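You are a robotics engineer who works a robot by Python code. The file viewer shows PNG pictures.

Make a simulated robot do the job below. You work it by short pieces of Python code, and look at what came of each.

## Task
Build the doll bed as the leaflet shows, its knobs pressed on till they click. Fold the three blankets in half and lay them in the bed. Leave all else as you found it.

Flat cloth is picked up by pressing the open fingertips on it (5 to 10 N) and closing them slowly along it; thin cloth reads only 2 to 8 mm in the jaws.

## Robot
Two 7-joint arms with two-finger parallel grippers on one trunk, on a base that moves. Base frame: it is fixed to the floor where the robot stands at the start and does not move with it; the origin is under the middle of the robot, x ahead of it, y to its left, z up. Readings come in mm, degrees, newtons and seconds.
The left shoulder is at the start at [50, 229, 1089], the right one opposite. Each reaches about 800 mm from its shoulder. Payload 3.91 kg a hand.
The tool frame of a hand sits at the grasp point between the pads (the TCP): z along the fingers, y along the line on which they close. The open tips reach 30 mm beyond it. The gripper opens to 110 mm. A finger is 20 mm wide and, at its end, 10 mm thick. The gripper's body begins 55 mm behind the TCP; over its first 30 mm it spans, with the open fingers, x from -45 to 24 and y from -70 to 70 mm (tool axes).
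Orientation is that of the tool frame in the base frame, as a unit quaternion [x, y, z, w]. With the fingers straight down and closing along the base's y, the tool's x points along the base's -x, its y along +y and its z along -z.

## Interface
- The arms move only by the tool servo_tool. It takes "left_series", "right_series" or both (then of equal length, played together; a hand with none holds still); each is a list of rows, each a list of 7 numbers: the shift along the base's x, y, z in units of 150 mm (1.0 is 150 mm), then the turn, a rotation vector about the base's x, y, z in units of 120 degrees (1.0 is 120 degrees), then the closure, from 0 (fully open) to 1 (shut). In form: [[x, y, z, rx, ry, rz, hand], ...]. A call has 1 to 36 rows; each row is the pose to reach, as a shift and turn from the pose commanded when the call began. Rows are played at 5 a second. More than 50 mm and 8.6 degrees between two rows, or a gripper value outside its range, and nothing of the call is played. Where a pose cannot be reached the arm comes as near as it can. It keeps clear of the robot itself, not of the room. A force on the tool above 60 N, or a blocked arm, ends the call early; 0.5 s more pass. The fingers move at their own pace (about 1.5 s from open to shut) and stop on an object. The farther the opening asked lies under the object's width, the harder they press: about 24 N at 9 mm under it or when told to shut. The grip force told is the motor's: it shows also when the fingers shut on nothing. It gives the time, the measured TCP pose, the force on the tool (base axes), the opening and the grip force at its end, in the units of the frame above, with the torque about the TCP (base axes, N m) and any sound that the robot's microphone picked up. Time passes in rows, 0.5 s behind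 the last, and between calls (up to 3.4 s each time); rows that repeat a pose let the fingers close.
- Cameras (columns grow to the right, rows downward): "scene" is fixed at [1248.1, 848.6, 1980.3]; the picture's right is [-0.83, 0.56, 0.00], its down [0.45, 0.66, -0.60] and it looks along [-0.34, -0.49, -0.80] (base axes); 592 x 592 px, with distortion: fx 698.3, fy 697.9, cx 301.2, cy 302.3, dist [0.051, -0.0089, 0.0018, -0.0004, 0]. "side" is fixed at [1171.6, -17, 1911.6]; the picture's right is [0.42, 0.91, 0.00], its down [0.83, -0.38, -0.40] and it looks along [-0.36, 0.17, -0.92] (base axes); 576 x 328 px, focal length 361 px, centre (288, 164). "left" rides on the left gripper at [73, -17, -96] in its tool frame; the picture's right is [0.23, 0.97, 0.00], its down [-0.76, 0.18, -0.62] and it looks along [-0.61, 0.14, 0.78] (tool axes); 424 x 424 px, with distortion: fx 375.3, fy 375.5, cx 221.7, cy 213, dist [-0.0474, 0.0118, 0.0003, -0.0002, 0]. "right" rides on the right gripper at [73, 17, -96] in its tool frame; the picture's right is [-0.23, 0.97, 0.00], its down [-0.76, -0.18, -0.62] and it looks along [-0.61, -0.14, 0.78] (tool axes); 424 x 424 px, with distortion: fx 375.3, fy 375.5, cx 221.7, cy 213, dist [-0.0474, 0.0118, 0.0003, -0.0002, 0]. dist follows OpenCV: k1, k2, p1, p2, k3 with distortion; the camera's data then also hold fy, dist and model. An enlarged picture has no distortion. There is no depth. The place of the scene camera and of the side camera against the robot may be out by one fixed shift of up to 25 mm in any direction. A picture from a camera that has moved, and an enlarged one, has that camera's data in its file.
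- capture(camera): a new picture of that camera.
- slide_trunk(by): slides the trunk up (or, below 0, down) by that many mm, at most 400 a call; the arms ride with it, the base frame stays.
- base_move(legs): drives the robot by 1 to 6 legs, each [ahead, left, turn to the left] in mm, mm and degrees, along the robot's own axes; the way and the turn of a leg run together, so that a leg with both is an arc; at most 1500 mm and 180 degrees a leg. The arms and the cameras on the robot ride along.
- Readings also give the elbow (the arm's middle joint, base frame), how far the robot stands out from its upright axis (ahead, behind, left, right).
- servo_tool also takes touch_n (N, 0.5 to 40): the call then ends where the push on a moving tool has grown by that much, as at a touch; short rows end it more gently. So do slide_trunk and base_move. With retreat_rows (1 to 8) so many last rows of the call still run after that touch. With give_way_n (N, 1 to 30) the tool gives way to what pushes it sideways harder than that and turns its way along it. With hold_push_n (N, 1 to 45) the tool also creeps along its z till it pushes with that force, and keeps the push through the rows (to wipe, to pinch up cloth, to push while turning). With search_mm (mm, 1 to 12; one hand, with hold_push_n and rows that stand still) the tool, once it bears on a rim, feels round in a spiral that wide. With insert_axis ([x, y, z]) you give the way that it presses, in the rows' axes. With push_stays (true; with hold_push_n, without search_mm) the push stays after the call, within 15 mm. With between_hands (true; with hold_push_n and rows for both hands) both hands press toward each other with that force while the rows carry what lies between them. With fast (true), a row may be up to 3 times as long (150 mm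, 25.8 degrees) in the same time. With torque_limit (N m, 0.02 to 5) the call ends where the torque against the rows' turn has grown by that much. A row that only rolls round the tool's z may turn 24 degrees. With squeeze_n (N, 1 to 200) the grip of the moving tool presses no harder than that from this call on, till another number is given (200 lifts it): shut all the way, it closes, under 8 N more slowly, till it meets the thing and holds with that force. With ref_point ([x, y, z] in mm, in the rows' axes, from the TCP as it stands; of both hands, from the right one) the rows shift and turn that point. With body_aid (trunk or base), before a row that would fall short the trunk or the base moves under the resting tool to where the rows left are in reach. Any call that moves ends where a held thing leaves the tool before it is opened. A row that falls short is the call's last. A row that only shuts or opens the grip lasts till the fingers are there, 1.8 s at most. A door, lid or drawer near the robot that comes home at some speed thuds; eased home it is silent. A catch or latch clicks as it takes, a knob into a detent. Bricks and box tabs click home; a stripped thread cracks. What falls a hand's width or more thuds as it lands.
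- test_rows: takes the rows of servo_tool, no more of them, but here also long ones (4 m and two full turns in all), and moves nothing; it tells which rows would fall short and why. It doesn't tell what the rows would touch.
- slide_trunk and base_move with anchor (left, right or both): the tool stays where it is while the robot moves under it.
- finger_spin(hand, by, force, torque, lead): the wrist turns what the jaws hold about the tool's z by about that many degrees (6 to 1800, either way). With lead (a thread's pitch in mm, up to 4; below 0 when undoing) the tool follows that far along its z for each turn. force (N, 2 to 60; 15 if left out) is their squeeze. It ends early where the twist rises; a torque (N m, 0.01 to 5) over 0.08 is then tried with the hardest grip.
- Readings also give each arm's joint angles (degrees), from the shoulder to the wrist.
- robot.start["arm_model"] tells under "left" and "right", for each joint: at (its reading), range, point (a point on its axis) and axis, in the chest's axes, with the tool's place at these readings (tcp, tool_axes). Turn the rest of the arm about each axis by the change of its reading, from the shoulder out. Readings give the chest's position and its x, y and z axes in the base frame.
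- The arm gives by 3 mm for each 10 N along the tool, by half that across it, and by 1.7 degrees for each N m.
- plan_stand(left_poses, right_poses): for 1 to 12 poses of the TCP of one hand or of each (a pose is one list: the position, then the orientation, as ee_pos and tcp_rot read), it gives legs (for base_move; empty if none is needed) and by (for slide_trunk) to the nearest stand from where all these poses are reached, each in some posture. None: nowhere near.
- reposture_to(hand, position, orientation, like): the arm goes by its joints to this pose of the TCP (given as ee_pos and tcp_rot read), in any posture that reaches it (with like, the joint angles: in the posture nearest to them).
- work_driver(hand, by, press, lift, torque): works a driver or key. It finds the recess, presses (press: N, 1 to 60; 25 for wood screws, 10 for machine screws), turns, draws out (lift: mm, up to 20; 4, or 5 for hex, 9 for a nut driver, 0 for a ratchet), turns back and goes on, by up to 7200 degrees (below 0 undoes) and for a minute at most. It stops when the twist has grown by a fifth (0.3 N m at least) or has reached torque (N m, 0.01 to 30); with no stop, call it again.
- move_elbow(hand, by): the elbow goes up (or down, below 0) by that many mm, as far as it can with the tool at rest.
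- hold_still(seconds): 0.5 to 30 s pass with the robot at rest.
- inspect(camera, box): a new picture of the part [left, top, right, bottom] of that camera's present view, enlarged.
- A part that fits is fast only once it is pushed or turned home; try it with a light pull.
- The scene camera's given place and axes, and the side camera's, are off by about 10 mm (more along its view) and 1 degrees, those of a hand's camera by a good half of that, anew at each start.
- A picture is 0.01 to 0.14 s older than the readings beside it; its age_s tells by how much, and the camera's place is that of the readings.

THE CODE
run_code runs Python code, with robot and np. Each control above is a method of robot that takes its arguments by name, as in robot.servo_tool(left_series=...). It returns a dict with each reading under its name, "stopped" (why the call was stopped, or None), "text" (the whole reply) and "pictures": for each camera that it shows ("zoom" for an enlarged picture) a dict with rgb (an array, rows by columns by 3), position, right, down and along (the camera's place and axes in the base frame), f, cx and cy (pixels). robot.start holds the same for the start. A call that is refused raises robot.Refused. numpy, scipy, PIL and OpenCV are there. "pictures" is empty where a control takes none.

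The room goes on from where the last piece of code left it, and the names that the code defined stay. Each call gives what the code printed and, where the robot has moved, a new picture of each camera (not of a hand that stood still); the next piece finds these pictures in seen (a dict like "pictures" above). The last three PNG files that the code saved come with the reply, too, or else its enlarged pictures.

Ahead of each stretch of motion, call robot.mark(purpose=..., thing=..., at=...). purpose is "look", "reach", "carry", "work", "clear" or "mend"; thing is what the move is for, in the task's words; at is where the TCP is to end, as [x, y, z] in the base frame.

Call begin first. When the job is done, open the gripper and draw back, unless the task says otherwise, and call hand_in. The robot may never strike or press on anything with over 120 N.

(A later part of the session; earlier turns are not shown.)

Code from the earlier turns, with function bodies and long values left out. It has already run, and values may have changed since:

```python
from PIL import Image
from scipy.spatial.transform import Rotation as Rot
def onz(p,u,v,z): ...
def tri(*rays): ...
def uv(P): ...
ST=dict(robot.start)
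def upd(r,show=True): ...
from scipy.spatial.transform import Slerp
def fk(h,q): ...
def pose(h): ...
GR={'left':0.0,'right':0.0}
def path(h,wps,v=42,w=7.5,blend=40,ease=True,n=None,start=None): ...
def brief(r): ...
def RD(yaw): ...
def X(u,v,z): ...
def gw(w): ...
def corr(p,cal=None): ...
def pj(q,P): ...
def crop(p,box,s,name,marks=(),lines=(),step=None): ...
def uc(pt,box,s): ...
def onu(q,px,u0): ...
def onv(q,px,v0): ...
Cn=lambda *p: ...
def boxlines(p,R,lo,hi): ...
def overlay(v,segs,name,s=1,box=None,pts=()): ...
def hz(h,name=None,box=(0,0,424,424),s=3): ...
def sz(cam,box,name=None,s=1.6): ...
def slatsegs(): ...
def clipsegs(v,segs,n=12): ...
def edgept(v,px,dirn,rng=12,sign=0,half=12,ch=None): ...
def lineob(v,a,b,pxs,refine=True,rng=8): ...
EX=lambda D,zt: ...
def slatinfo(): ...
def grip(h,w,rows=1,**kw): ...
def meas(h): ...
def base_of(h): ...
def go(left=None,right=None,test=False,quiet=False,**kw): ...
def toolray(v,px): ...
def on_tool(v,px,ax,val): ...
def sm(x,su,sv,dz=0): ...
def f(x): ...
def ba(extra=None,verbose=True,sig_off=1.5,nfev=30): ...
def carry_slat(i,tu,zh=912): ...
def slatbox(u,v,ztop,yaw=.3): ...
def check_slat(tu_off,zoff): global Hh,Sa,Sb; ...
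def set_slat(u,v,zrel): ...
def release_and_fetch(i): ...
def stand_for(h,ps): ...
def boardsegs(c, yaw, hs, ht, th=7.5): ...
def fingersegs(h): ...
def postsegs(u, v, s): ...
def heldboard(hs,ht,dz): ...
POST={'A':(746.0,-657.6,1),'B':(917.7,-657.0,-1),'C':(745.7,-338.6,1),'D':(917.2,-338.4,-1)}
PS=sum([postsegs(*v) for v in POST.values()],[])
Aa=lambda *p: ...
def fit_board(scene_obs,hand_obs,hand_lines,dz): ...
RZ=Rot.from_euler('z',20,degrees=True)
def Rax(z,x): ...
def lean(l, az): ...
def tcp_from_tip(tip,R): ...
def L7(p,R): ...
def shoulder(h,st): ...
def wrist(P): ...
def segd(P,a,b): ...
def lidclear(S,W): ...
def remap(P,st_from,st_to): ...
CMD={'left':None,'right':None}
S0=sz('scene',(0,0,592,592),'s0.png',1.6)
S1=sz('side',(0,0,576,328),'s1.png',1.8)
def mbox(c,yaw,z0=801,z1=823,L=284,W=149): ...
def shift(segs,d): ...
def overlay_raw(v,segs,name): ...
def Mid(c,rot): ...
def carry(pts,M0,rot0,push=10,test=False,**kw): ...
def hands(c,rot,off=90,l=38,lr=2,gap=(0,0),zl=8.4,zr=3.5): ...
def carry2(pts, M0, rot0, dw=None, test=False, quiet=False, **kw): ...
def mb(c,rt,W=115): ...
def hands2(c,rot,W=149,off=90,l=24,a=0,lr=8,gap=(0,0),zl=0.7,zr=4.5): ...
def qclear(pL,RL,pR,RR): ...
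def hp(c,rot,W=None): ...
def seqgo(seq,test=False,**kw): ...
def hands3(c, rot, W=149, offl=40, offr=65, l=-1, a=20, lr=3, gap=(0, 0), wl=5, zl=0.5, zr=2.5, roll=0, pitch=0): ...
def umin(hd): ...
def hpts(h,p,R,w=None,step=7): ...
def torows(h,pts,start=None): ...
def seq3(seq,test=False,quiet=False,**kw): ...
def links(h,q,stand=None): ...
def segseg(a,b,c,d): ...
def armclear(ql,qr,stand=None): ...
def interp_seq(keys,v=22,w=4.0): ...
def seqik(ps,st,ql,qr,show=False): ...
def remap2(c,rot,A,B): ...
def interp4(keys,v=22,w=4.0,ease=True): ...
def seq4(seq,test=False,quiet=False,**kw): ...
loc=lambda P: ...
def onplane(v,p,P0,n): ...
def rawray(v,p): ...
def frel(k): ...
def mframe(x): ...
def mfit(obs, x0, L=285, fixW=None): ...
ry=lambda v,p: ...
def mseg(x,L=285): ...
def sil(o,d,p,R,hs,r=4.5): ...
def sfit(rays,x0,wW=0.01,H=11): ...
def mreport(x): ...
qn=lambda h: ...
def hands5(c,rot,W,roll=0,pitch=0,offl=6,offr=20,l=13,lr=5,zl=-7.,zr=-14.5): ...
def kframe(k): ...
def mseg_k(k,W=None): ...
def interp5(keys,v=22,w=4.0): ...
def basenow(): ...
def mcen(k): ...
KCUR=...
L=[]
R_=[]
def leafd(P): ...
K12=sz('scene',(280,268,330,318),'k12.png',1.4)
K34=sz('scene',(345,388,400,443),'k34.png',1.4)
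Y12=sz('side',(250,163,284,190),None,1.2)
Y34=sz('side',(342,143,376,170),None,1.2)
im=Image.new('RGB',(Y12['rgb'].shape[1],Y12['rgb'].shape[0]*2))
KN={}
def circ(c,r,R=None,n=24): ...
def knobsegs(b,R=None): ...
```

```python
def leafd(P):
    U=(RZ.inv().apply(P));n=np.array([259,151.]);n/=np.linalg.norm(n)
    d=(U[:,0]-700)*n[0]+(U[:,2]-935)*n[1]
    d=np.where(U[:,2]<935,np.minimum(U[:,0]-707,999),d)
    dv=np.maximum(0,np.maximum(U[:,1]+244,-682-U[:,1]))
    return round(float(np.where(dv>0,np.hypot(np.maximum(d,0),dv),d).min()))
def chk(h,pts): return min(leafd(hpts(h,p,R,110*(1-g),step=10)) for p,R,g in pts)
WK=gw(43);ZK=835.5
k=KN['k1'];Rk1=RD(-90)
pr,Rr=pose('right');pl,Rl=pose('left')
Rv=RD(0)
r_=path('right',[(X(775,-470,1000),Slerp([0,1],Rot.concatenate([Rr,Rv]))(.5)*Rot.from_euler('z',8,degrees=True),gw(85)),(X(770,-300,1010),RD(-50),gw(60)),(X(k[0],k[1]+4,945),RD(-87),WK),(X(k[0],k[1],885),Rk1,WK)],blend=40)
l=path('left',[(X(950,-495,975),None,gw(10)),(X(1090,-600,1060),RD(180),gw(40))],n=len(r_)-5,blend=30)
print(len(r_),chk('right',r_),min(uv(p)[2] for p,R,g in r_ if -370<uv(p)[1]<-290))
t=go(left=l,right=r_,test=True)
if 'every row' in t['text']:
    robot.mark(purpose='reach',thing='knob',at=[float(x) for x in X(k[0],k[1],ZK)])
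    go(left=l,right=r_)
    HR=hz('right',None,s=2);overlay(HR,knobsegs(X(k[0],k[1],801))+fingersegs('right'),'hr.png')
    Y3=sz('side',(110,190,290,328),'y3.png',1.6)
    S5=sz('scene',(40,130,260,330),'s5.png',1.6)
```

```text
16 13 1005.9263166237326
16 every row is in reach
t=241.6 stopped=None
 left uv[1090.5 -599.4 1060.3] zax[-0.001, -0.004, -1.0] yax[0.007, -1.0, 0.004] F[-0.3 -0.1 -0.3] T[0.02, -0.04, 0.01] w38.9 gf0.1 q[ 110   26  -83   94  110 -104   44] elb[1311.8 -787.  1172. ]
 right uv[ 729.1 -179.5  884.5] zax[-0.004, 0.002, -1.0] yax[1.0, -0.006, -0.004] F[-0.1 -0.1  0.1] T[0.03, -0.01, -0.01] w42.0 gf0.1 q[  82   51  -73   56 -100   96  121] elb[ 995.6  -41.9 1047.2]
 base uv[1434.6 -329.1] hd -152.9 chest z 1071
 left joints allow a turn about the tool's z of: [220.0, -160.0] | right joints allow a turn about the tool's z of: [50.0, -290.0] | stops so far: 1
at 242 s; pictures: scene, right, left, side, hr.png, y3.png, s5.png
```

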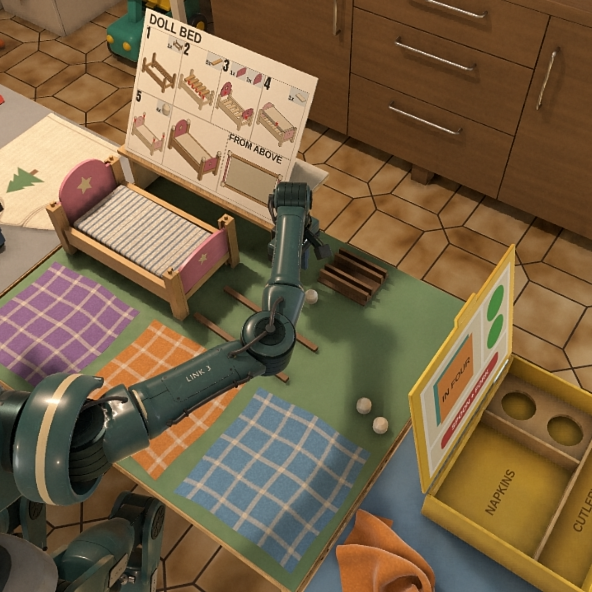

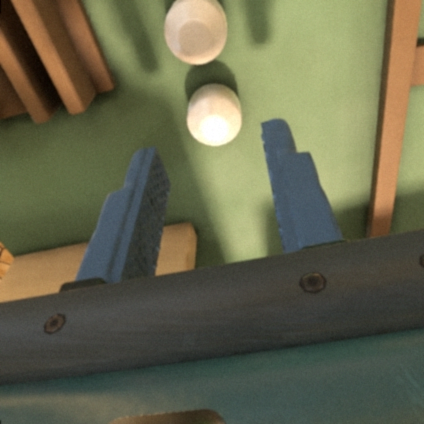

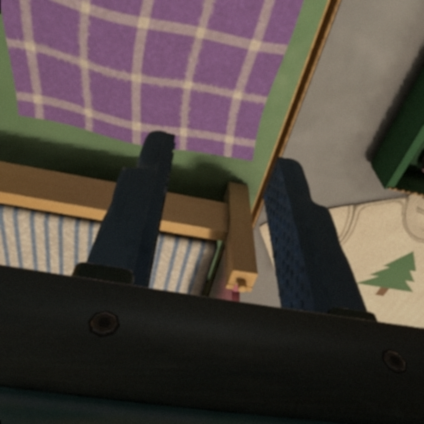

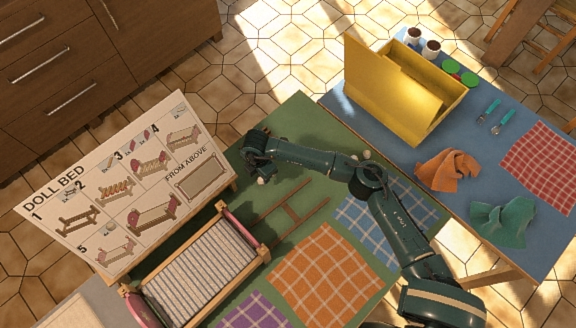

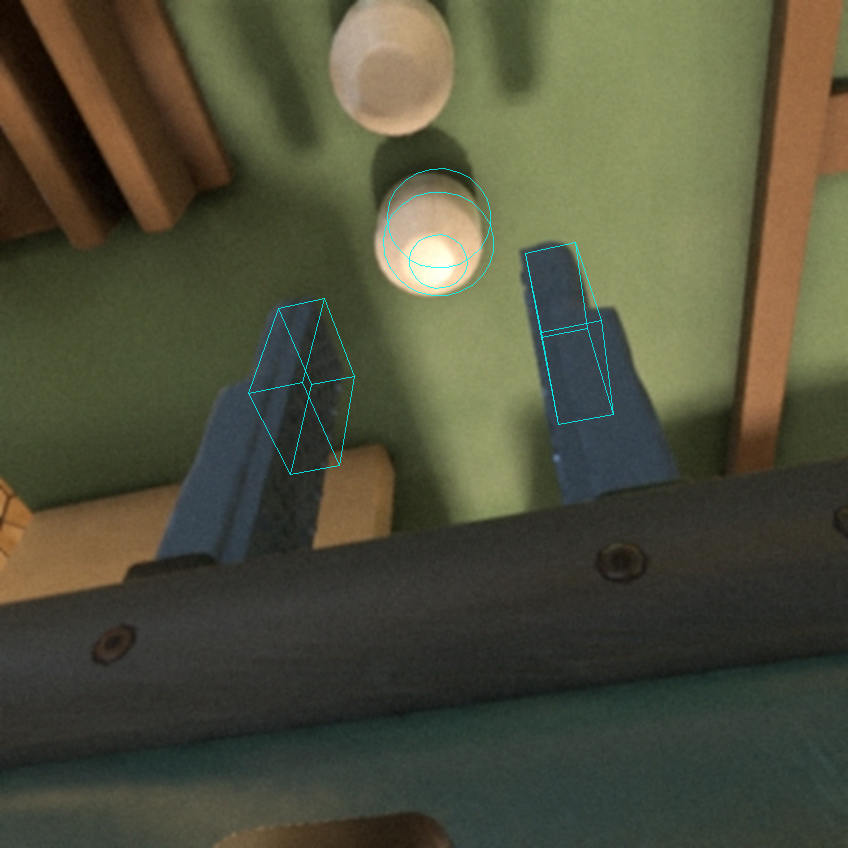

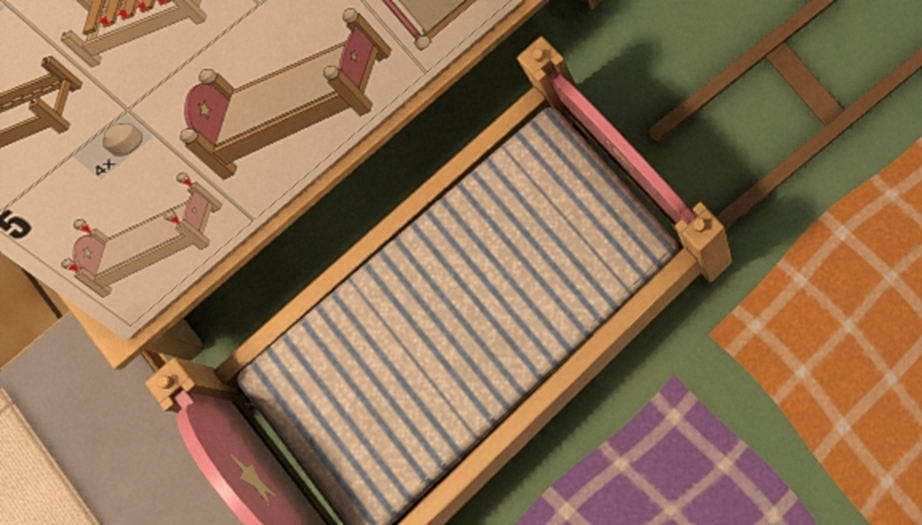

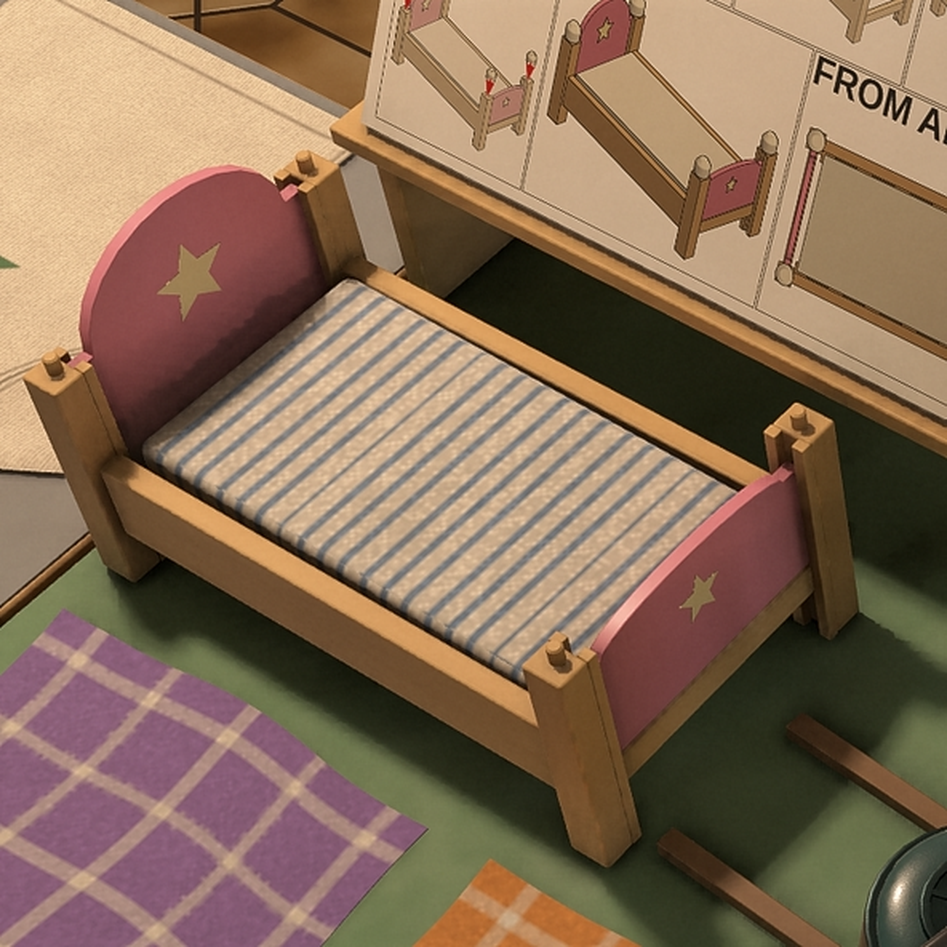

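```python
print(POST)
def knob_from_hand(V,px,z=819):
    return uv(onz(corr(V),*px,z))
kk=knob_from_hand(HR,(430,241));print(kk)
pk=X(kk[0]+0.5,(kk[1]+KN['k1'][1])/2,ZK)
r_=path('right',[(pk,Rk1,WK)],n=4);r_+=[r_[-1],(pk,Rk1,1.0)]
print(chk('right',r_))
r=go(right=r_,squeeze_n=200)
GRASP=pose('right');CMD['right']=None
HG=hz('right',None,(100,60,340,300),2);overlay(HG,knobsegs(np.r_[pose('right')[0][:2],801])+fingersegs('right'),'hg.png')
```

```text
{'A': (746.0, -657.6, 1), 'B': (917.7, -657.0, -1), 'C': (745.7, -338.6, 1), 'D': (917.2, -338.4, -1)}
[ 727.7 -177.8  819. ]
20
t=243.7 stopped=None
 left uv[1090.5 -599.4 1060.3] zax[-0.001, -0.004, -1.0] yax[0.007, -1.0, 0.004] F[-0.2 -0.2 -0.3] T[0.04, -0.02, 0.01] w38.9 gf0.1 q[ 110   26  -83   94  110 -104   44] elb[1311.8 -787.  1172. ]
 right uv[ 728.1 -179.8  835.8] zax[-0.002, -0.001, -1.0] yax[1.0, 0.006, -0.002] F[ 0.1 -0.1 -0.1] T[0.02, 0.02, 0.01] w25.2 gf24.5 q[  77   50  -74   55 -100   90  120] elb[ 996.9  -44.6 1028. ]
 base uv[1434.5 -329.1] hd -152.9 chest z 1071
 right joints allow a turn about the tool's z of: [50.0, -290.0] | stops so far: 1
at 244 s; pictures: scene, right, side, hg.png
```

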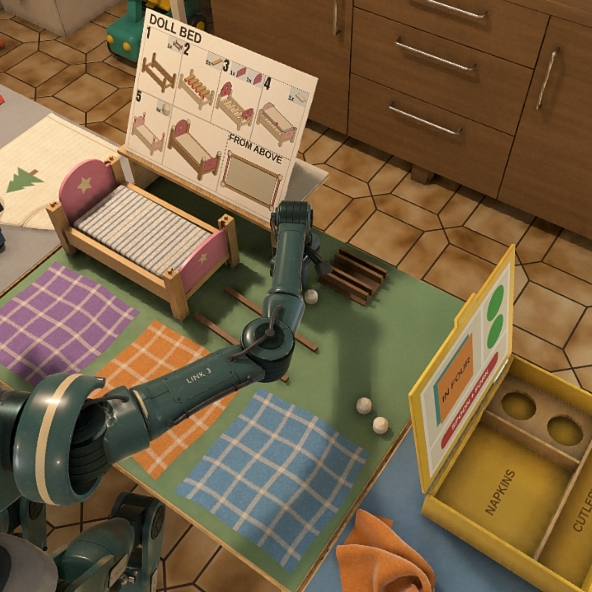

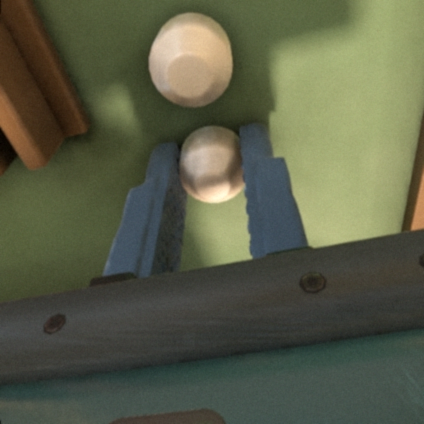

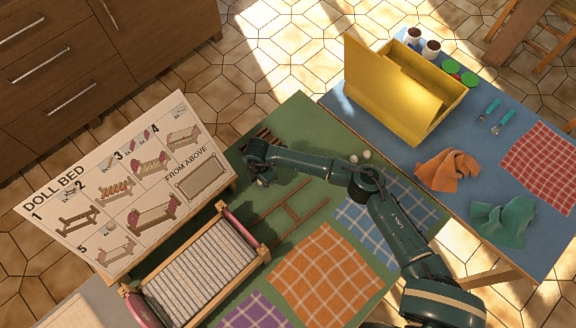

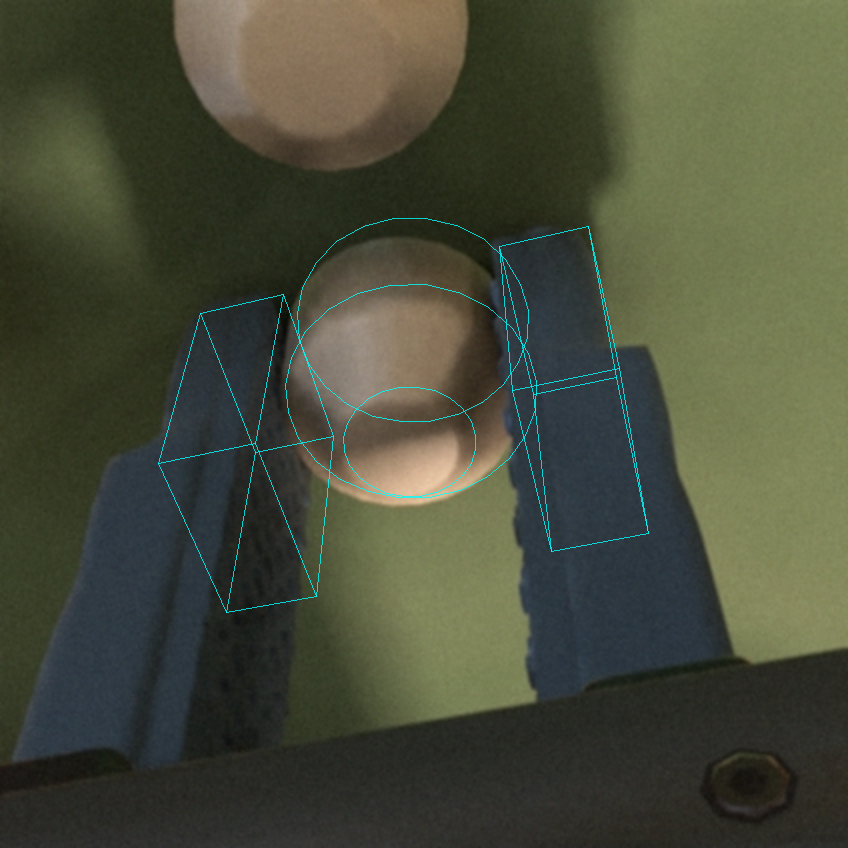

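```python
P_=POST['C'];ZH=1003
r_=path('right',[(X(732,-182,935),None,None),(X(P_[0],P_[1]+45,1012),None,None),(X(P_[0],P_[1],ZH),Rk1,None)],blend=45,v=36)
print(len(r_),chk('right',r_),[uv(p).round().tolist() for p,_,_ in r_])
robot.mark(purpose='carry',thing='knob',at=[float(x) for x in X(P_[0],P_[1],974)])
go(right=r_)
def knobnow(dx=0.0,dz=34.8):
    p,R=pose('right');return knobsegs(p+R.apply([dx,0,dz]),R*Rot.from_euler('x',180,degrees=True))
HG=hz('right',None,(110,20,330,240),2.2);overlay(HG,knobnow()+PS,'hg.png')
def boxaround(cam,P,w):
    V=S0 if cam=='scene' else S1;c=pj(corr(V),P)[0];s=V['rgb'].shape[1]/(592 if cam=='scene' else 576);c=c/s
    W_,H_=(592,592) if cam=='scene' else (576,328);h=w if cam=='scene' else w*328/576
    x0=int(np.clip(c[0]-w/2,0,W_-w));y0=int(np.clip(c[1]-h/2,0,H_-h));return (x0,y0,int(x0+w),int(y0+h))
def lookpost(nm):
    P_=POST[nm];c=X(P_[0],P_[1],962)
    A=sz('scene',boxaround('scene',c,56),None,1.4);overlay(A,knobnow()+PS,'pa.png')
    B=sz('side',boxaround('side',c,60),None,1.5);overlay(B,knobnow()+PS,'pb.png');return A,B
PA,PB=lookpost('C')
```

```text
10 14 [[729.0, -180.0, 854.0], [730.0, -181.0, 887.0], [732.0, -186.0, 918.0], [734.0, -200.0, 943.0], [737.0, -223.0, 964.0], [740.0, -250.0, 982.0], [743.0, -276.0, 998.0], [745.0, -306.0, 1008.0], [746.0, -329.0, 1005.0], [746.0, -339.0, 1003.0]]
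t=246.2 stopped=None
 left uv[1090.4 -599.3 1060.3] zax[-0.001, -0.004, -1.0] yax[0.007, -1.0, 0.004] F[-0.1  0.  -0.4] T[-0.01, -0.03, 0.01] w38.9 gf0.1 q[ 110   26  -83   94  110 -104   44] elb[1310.9 -786.9 1171.9]
 right uv[ 745.6 -338.  1003.2] zax[0.002, 0.001, -1.0] yax[1.0, -0.005, 0.002] F[ 0.1 -0.4  0.2] T[0.05, 0.04, 0.01] w25.2 gf23.7 q[  96   27  -73   41 -102  107  130] elb[ 978.5 -167.8 1107.9]
 base uv[1434.5 -329.1] hd -152.9 chest z 1071
 right joints allow a turn about the tool's z of: [40.0, -300.0] | stops so far: 1
at 246 s; pictures: scene, right, side, hg.png, pa.png, pb.png
```

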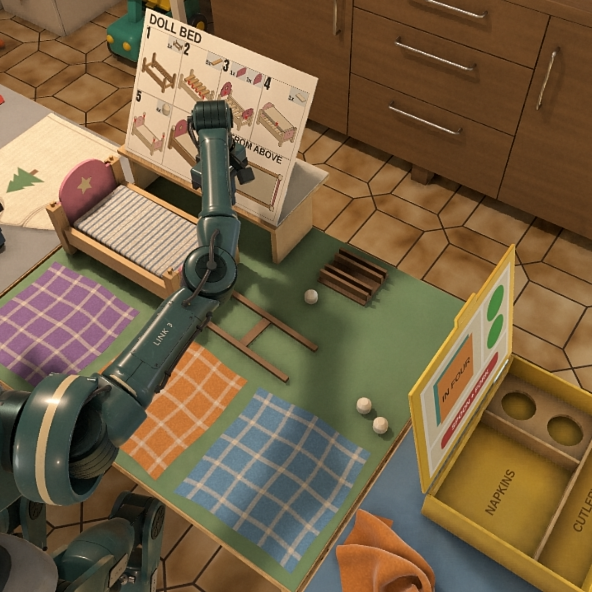

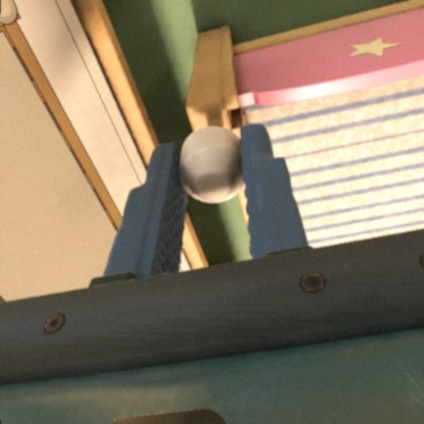

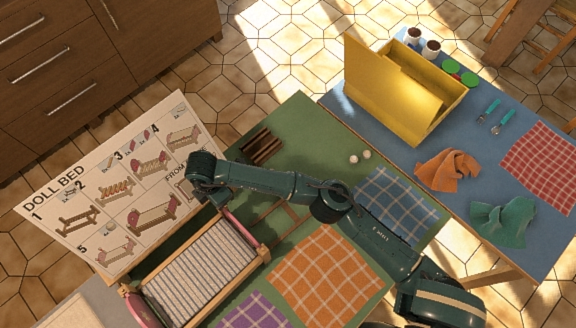

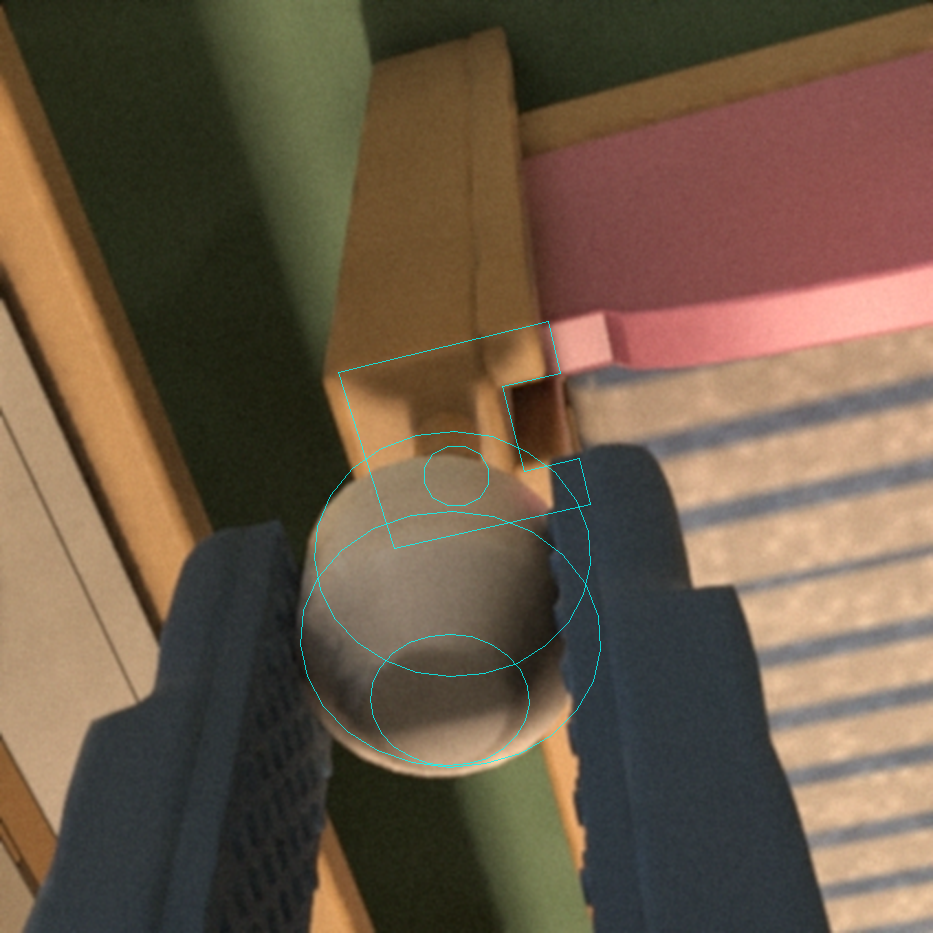

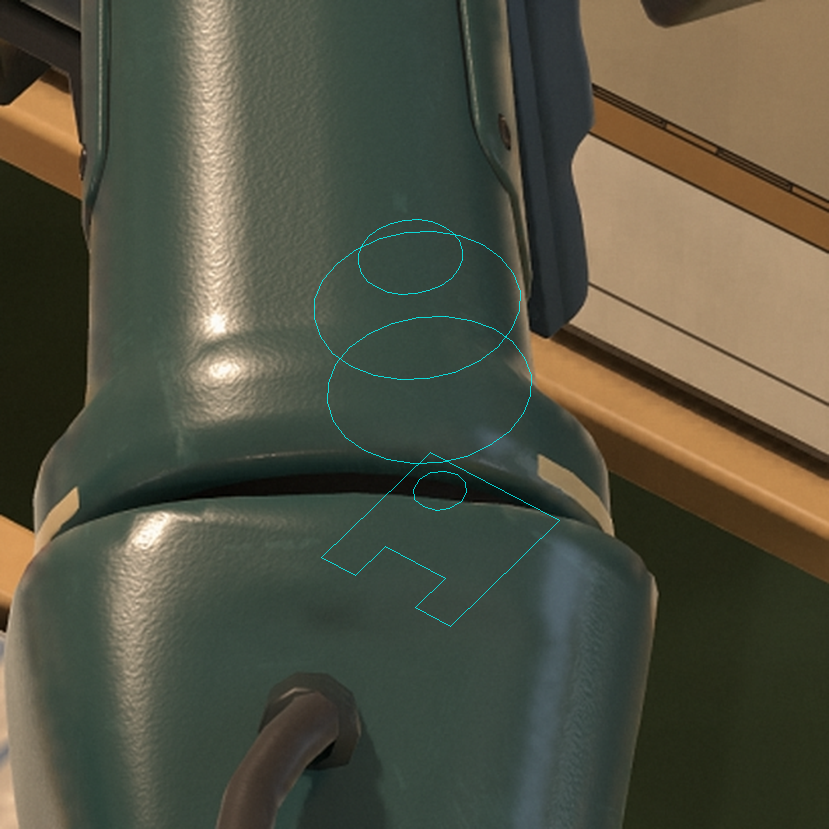

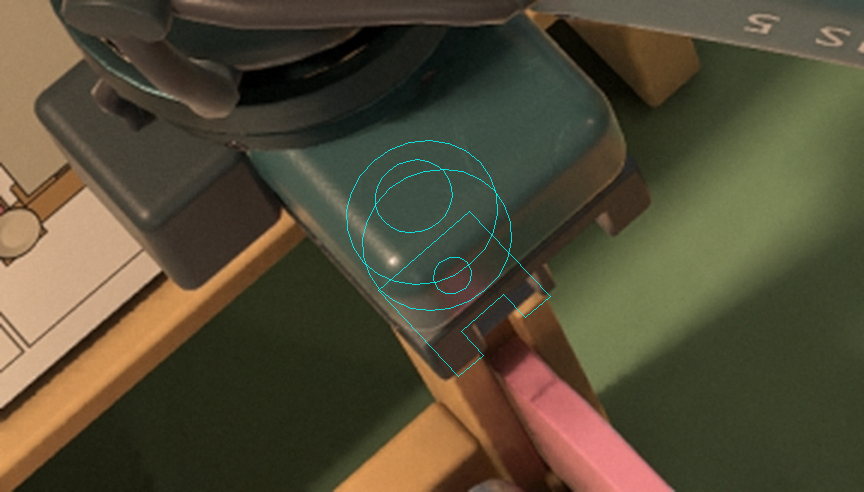

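```python
tgt=np.array([P_[0]-0.7,P_[1]+0.4])
robot.mark(purpose='work',thing='knob',at=[float(x) for x in X(*tgt,974)])
r_=[(X(*tgt,z),Rk1,1.0) for z in(996,990,986,983,980,977,974)]
r=go(right=r_,touch_n=5)
HG=hz('right',None,(110,20,330,240),2.2);overlay(HG,knobnow()+PS,'hg.png')
```

```text
t=248.5 stopped=stopped in row 7 (right hand): the force on the tool changed by as much as was asked; the commanded pose now lies on the row's line, as far along as the tool got
 left uv[1090.5 -599.4 1060.3] zax[-0.001, -0.004, -1.0] yax[0.007, -1.0, 0.004] F[ 0.2 -0.2 -0.4] T[0.01, 0.0, 0.01] w38.9 gf0.1 q[ 110   26  -83   94  110 -104   44] elb[1311.8 -787.2 1172.2]
 right uv[ 745.6 -338.5  977.1] zax[0.001, -0.002, -1.0] yax[1.0, 0.006, 0.001] F[ 0.2 -0.2  1. ] T[0.02, 0.05, 0.0] w25.2 gf24.1 q[  93   29  -73   44 -102  105  131] elb[ 976.8 -160.9 1093. ]
 base uv[1434.6 -329.1] hd -152.9 chest z 1071
 right joints allow a turn about the tool's z of: [40.0, -300.0] | stops so far: 1 | stopped in row 7 (right hand): the force on the tool changed by as much as was asked; the commanded pose now lies on the row's line, as far along as the tool got
at 248 s; pictures: scene, right, side, hg.png
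```

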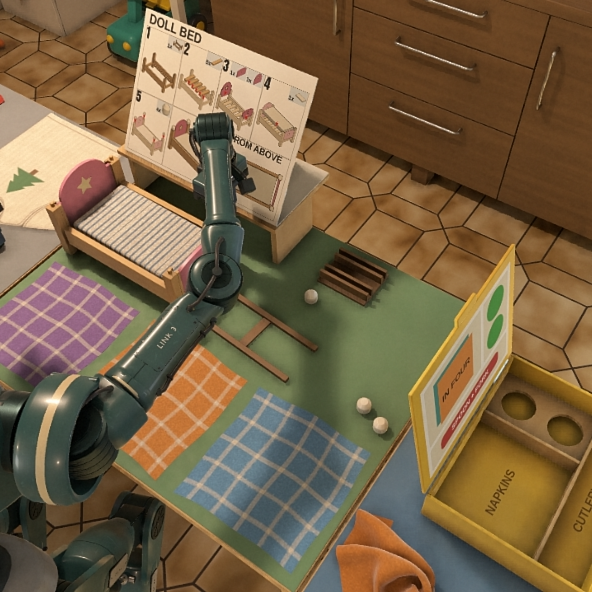

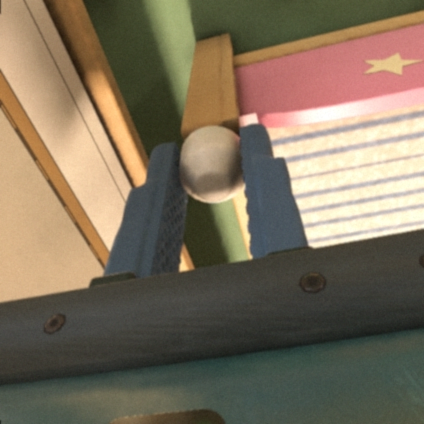

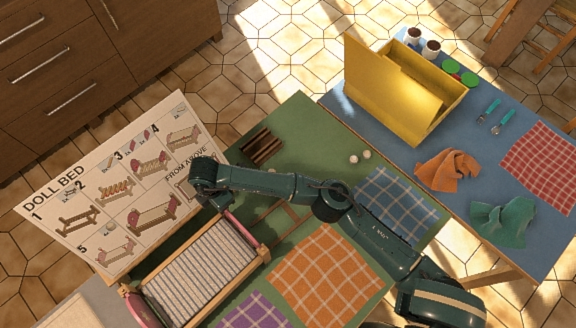

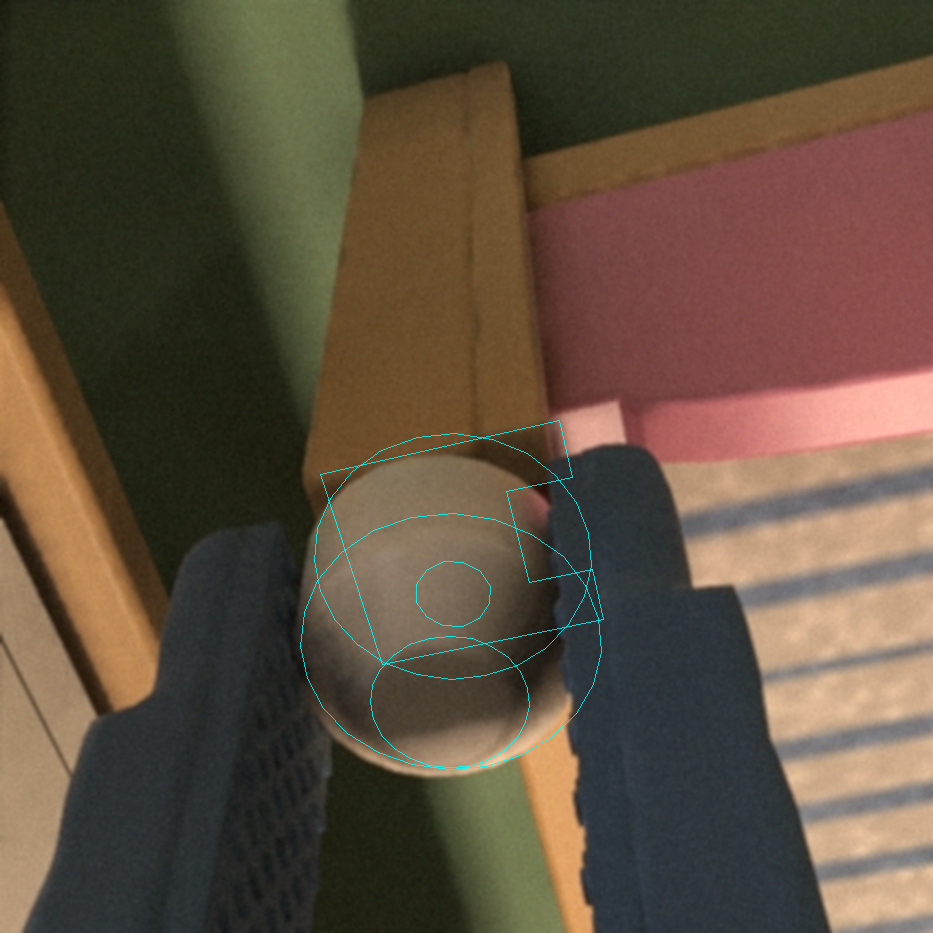

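```python
def press(N,rows=7):
    CMD['right']=None
    r=robot.servo_tool(right_series=[[0,0,0,0,0,0,GR['right']]]*rows,hold_push_n=N);upd(r,False);brief(r);return r
r=press(28)
print([k for k in r.keys() if k not in ST or 'sound' in k or 'heard' in k])
HG=hz('right',None,(110,20,330,240),2.2);overlay(HG,knobnow()+PS,'hg.png')
```

```text
t=250.2 stopped=None
 left uv[1092.5 -599.2 1060.9] zax[-0.003, -0.004, -1.0] yax[0.007, -1.0, 0.004] F[ 0.1 -0.3 -0.3] T[0.02, 0.02, 0.02] w38.9 gf0.0 q[ 110   26  -83   94  110 -104   44] elb[1311.8 -787.2 1172.2]
 right uv[ 745.9 -338.5  971.5] zax[-0.006, -0.009, -1.0] yax[1.0, 0.004, -0.006] F[-2.9  0.9 28.1] T[0.21, -0.11, -0.02] w25.2 gf24.2 q[  92   29  -73   45 -102  104  131] elb[ 976.8 -158.5 1089.1]
 base uv[1434.5 -329.1] hd -152.9 chest z 1071
 right joints allow a turn about the tool's z of: [40.0, -300.0] | heard: snap | stops so far: 1
['heard']
at 250 s; pictures: scene, right, side, hg.png
```

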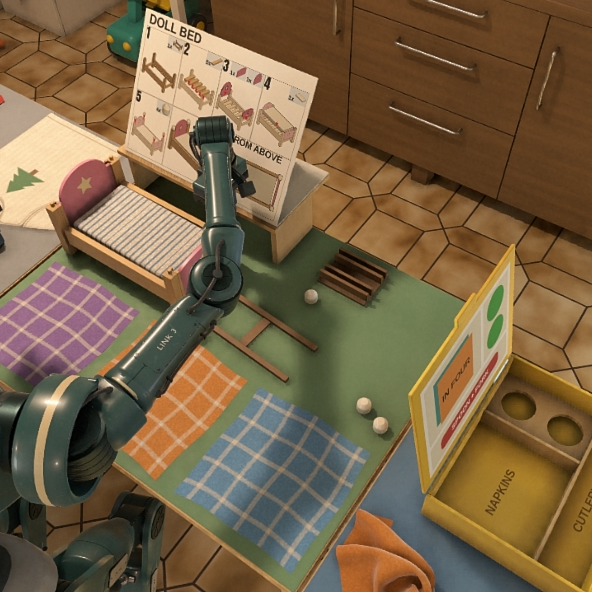

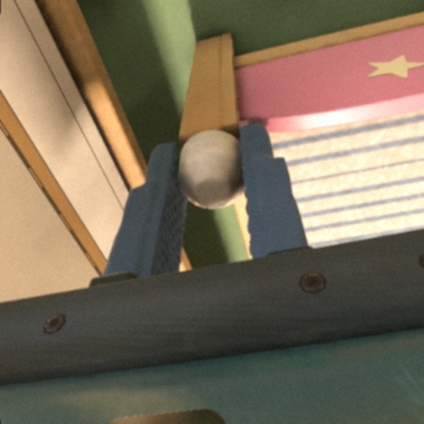

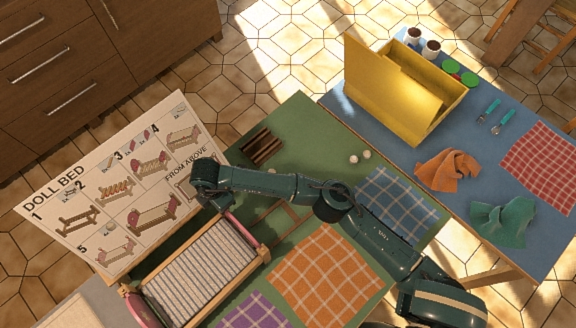

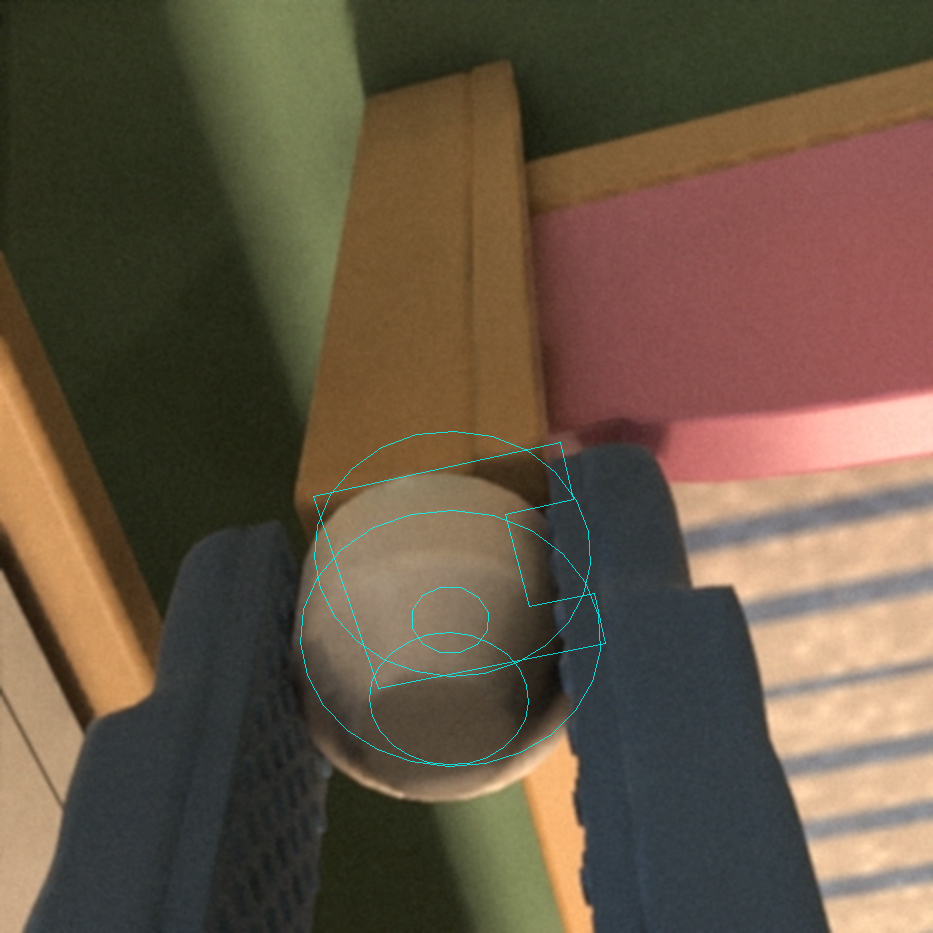

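```python
def pull(dz):
    r=robot.servo_tool(right_series=[[0,0,z/150,0,0,0,GR['right']] for z in (dz*.5,dz*.85,dz,dz)]);upd(r,False);brief(r);print(r.get('right_mean force'));return r
r=pull(10.5)
HG=hz('right',None,(110,20,330,240),2.2);overlay(HG,knobnow()+PS,'hg.png')
```

```text
t=251.1 stopped=None
 left uv[1091.1 -599.3 1060.8] zax[-0.003, -0.004, -1.0] yax[0.007, -1.0, 0.004] F[ 0.3 -0.3 -0.1] T[0.03, 0.04, 0.01] w38.9 gf0.1 q[ 110   26  -83   94  110 -104   44] elb[1311.8 -787.2 1172.2]
 right uv[ 745.8 -338.6  971.5] zax[-0.003, -0.007, -1.0] yax[1.0, 0.004, -0.003] F[1.6 0.3 8.8] T[-0.03, -0.01, -0.05] w25.2 gf23.8 q[  93   29  -73   45 -102  104  132] elb[ 976.8 -158.5 1089.1]
 base uv[1434.6 -329.1] hd -152.9 chest z 1070
 right joints allow a turn about the tool's z of: [40.0, -300.0] | stops so far: 1
None
at 251 s; pictures: scene, side, hg.png
```

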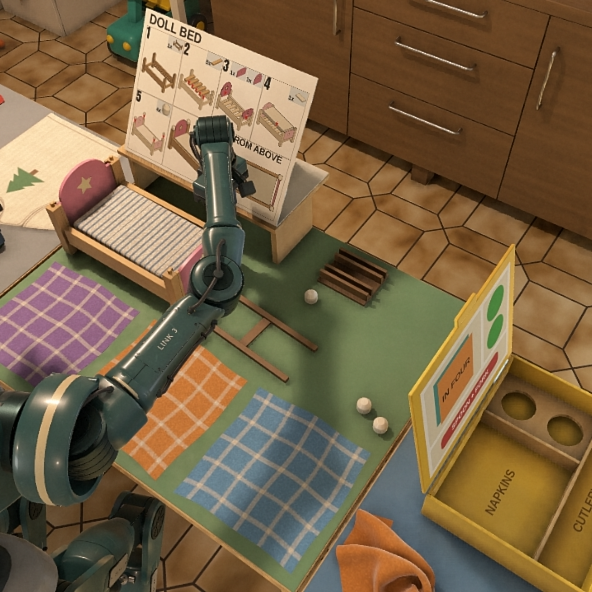

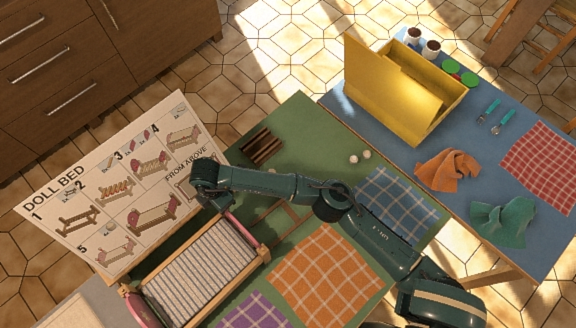

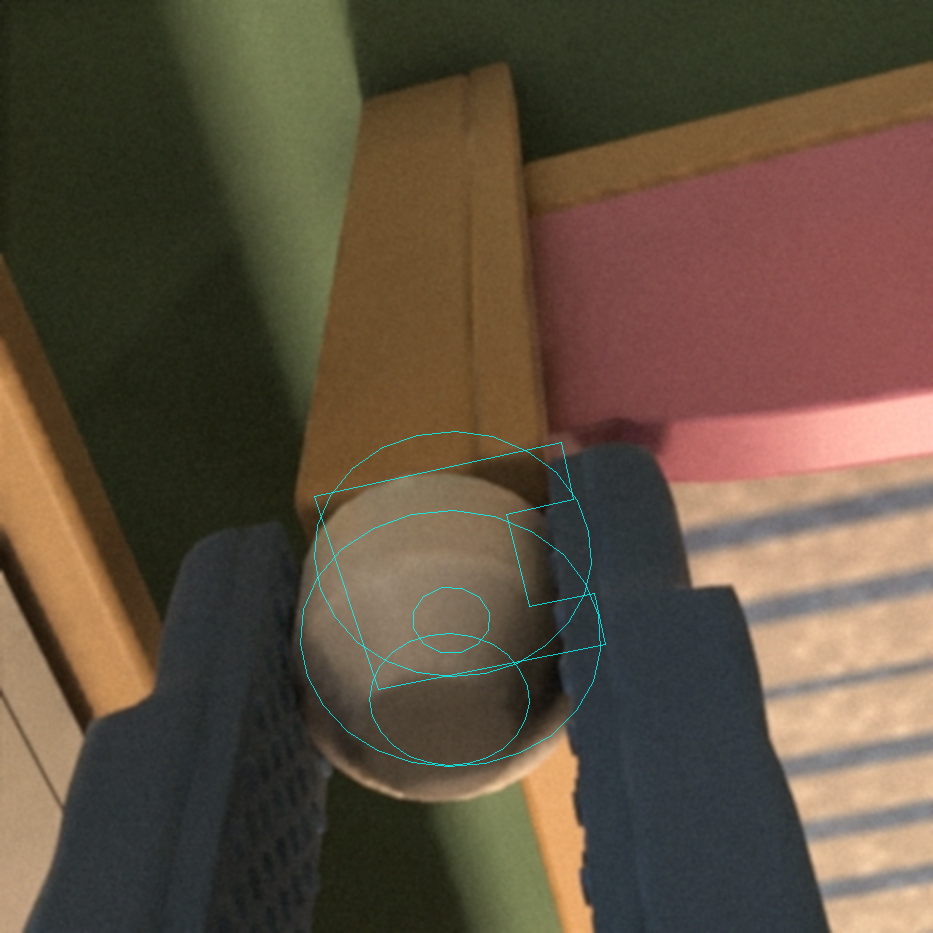

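```python
r=pull(6.0)
HG=hz('right',None,(110,20,330,240),2.2);overlay(HG,knobnow()+PS,'hg.png')
```

```text
t=252.0 stopped=None
 left uv[1090.5 -599.3 1060.7] zax[-0.001, -0.004, -1.0] yax[0.007, -1.0, 0.004] F[ 0.3 -0.3 -0.1] T[0.03, 0.04, 0.01] w38.9 gf0.0 q[ 110   26  -83   94  110 -104   44] elb[1311.8 -787.2 1172.2]
 right uv[ 745.7 -338.7  971.5] zax[-0.002, -0.004, -1.0] yax[1.0, 0.005, -0.002] F[ 3.3 -0.2 -1. ] T[-0.11, 0.08, -0.02] w25.2 gf23.8 q[  93   29  -73   45 -102  104  131] elb[ 976.8 -158.5 1089.1]
 base uv[1434.6 -329.1] hd -152.9 chest z 1070
 right joints allow a turn about the tool's z of: [40.0, -300.0] | stops so far: 1
None
at 252 s; pictures: scene, side, hg.png
```

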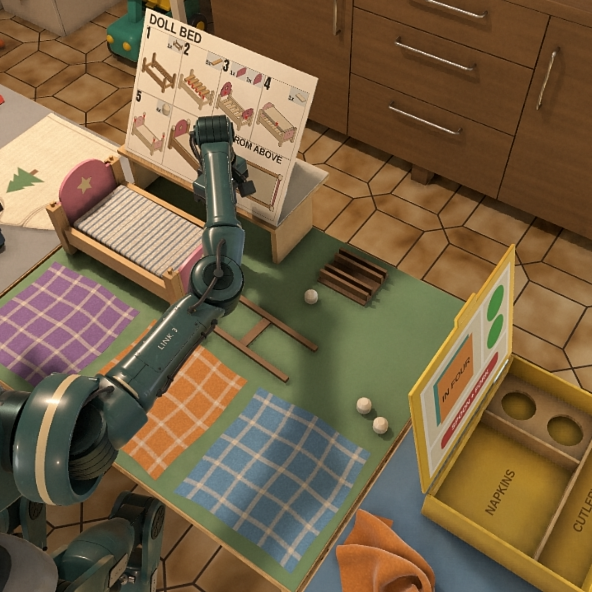

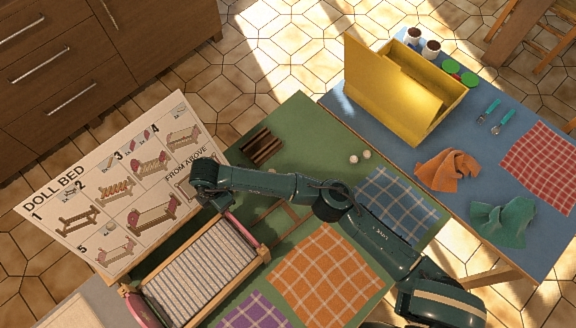

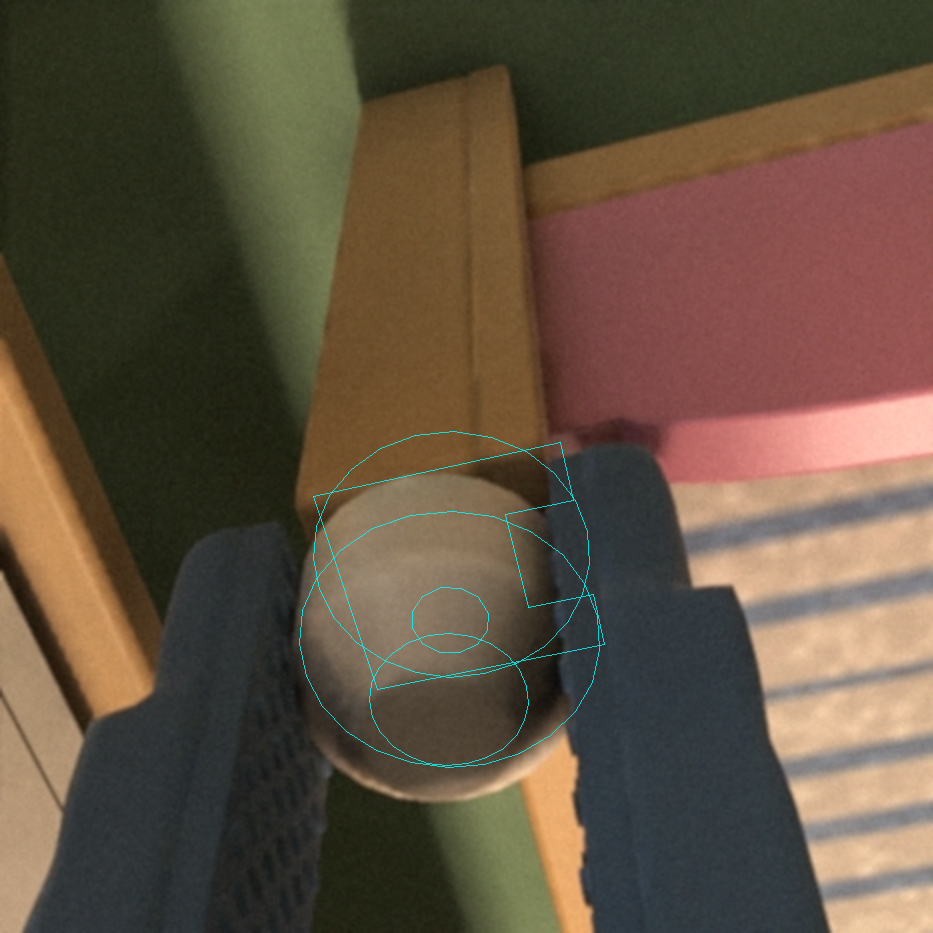

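```python
r=robot.servo_tool(right_series=[[0,0,z/150,0,0,0,GR['right']] for z in (1.5,2,2)]);upd(r,False);brief(r)
def release_to(wps,open_w=43,**kw):
    p,R=pose('right');CMD['right']=None
    pts=[(p,R,gw(open_w))]
    GR['right']=gw(open_w)
    pts+=path('right',wps,**kw);return pts
ok=r['right_ft_force'][2]<-1.5 and r['right_ee_pos'][2]<973.5
print(ok)
k=KN['k3']
if ok:
    p=uv(pose('right')[0])
    r_=release_to([(X(p[0],p[1],1020),None,None),(X(800,-200,1010),None,None),(X(k[0],k[1]-8,925),None,None),(X(k[0],k[1],882),Rk1,None)],blend=[22,60,35],v=46)
    print(len(r_),chk('right',r_),[uv(p).round().tolist() for p,_,_ in r_[:5]])
    t=go(right=r_,test=True)
    if 'every row' in t['text']:
        robot.mark(purpose='reach',thing='knob',at=[float(x) for x in X(k[0],k[1],ZK)])
        go(right=r_)
        HR=hz('right',None,s=2);overlay(HR,knobsegs(X(k[0],k[1],801))+fingersegs('right'),'hr.png')
        PA=sz('scene',boxaround('scene',X(745.7,-338.6,945),56),'pa.png',1.4)
```

```text
t=252.7 stopped=None
 left uv[1090.1 -599.5 1060.4] zax[-0.001, -0.004, -1.0] yax[0.007, -1.0, 0.004] F[ 0.3 -0.2 -0.2] T[0.01, 0.04, 0.01] w38.9 gf0.1 q[ 110   26  -83   94  110 -104   44] elb[1311.8 -787.2 1172.2]
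 right uv[ 744.9 -338.8  971.6] zax[-0.002, -0.004, -1.0] yax[1.0, 0.006, -0.002] F[ 2.  -1.6 -4.6] T[-0.08, 0.07, 0.0] w25.2 gf24.0 q[  93   29  -73   44 -102  104  131] elb[ 976.2 -159.5 1090.1]
 base uv[1434.5 -329.1] hd -152.9 chest z 1070
 right joints allow a turn about the tool's z of: [40.0, -300.0] | stops so far: 1
True
15 15 [[745.0, -339.0, 972.0], [745.0, -339.0, 996.0], [752.0, -321.0, 1019.0], [768.0, -281.0, 1016.0], [784.0, -240.0, 1013.0]]
15 every row is in reach
t=257.1 stopped=None
 left uv[1090.2 -599.3 1060.3] zax[-0.001, -0.004, -1.0] yax[0.007, -1.0, 0.004] F[ 0.2 -0.2  0. ] T[0.02, 0.02, 0.02] w38.9 gf0.0 q[ 110   26  -83   94  110 -104   44] elb[1311.8 -787.2 1172.2]
 right uv[887.3  88.9 883.8] zax[0.0, 0.0, -1.0] yax[1.0, 0.002, 0.0] F[ 0.4 -0.1 -0.2] T[0.01, 0.06, 0.0] w43.2 gf0.0 q[ 88 102 -88  88 -90  90 104] elb[1183.4  143.  1072.7]
 base uv[1434.6 -329.1] hd -152.9 chest z 1070
 right joints allow a turn about the tool's z of: [60.0, -270.0] | stops so far: 1
at 257 s; pictures: scene, right, side, hr.png, pa.png
```

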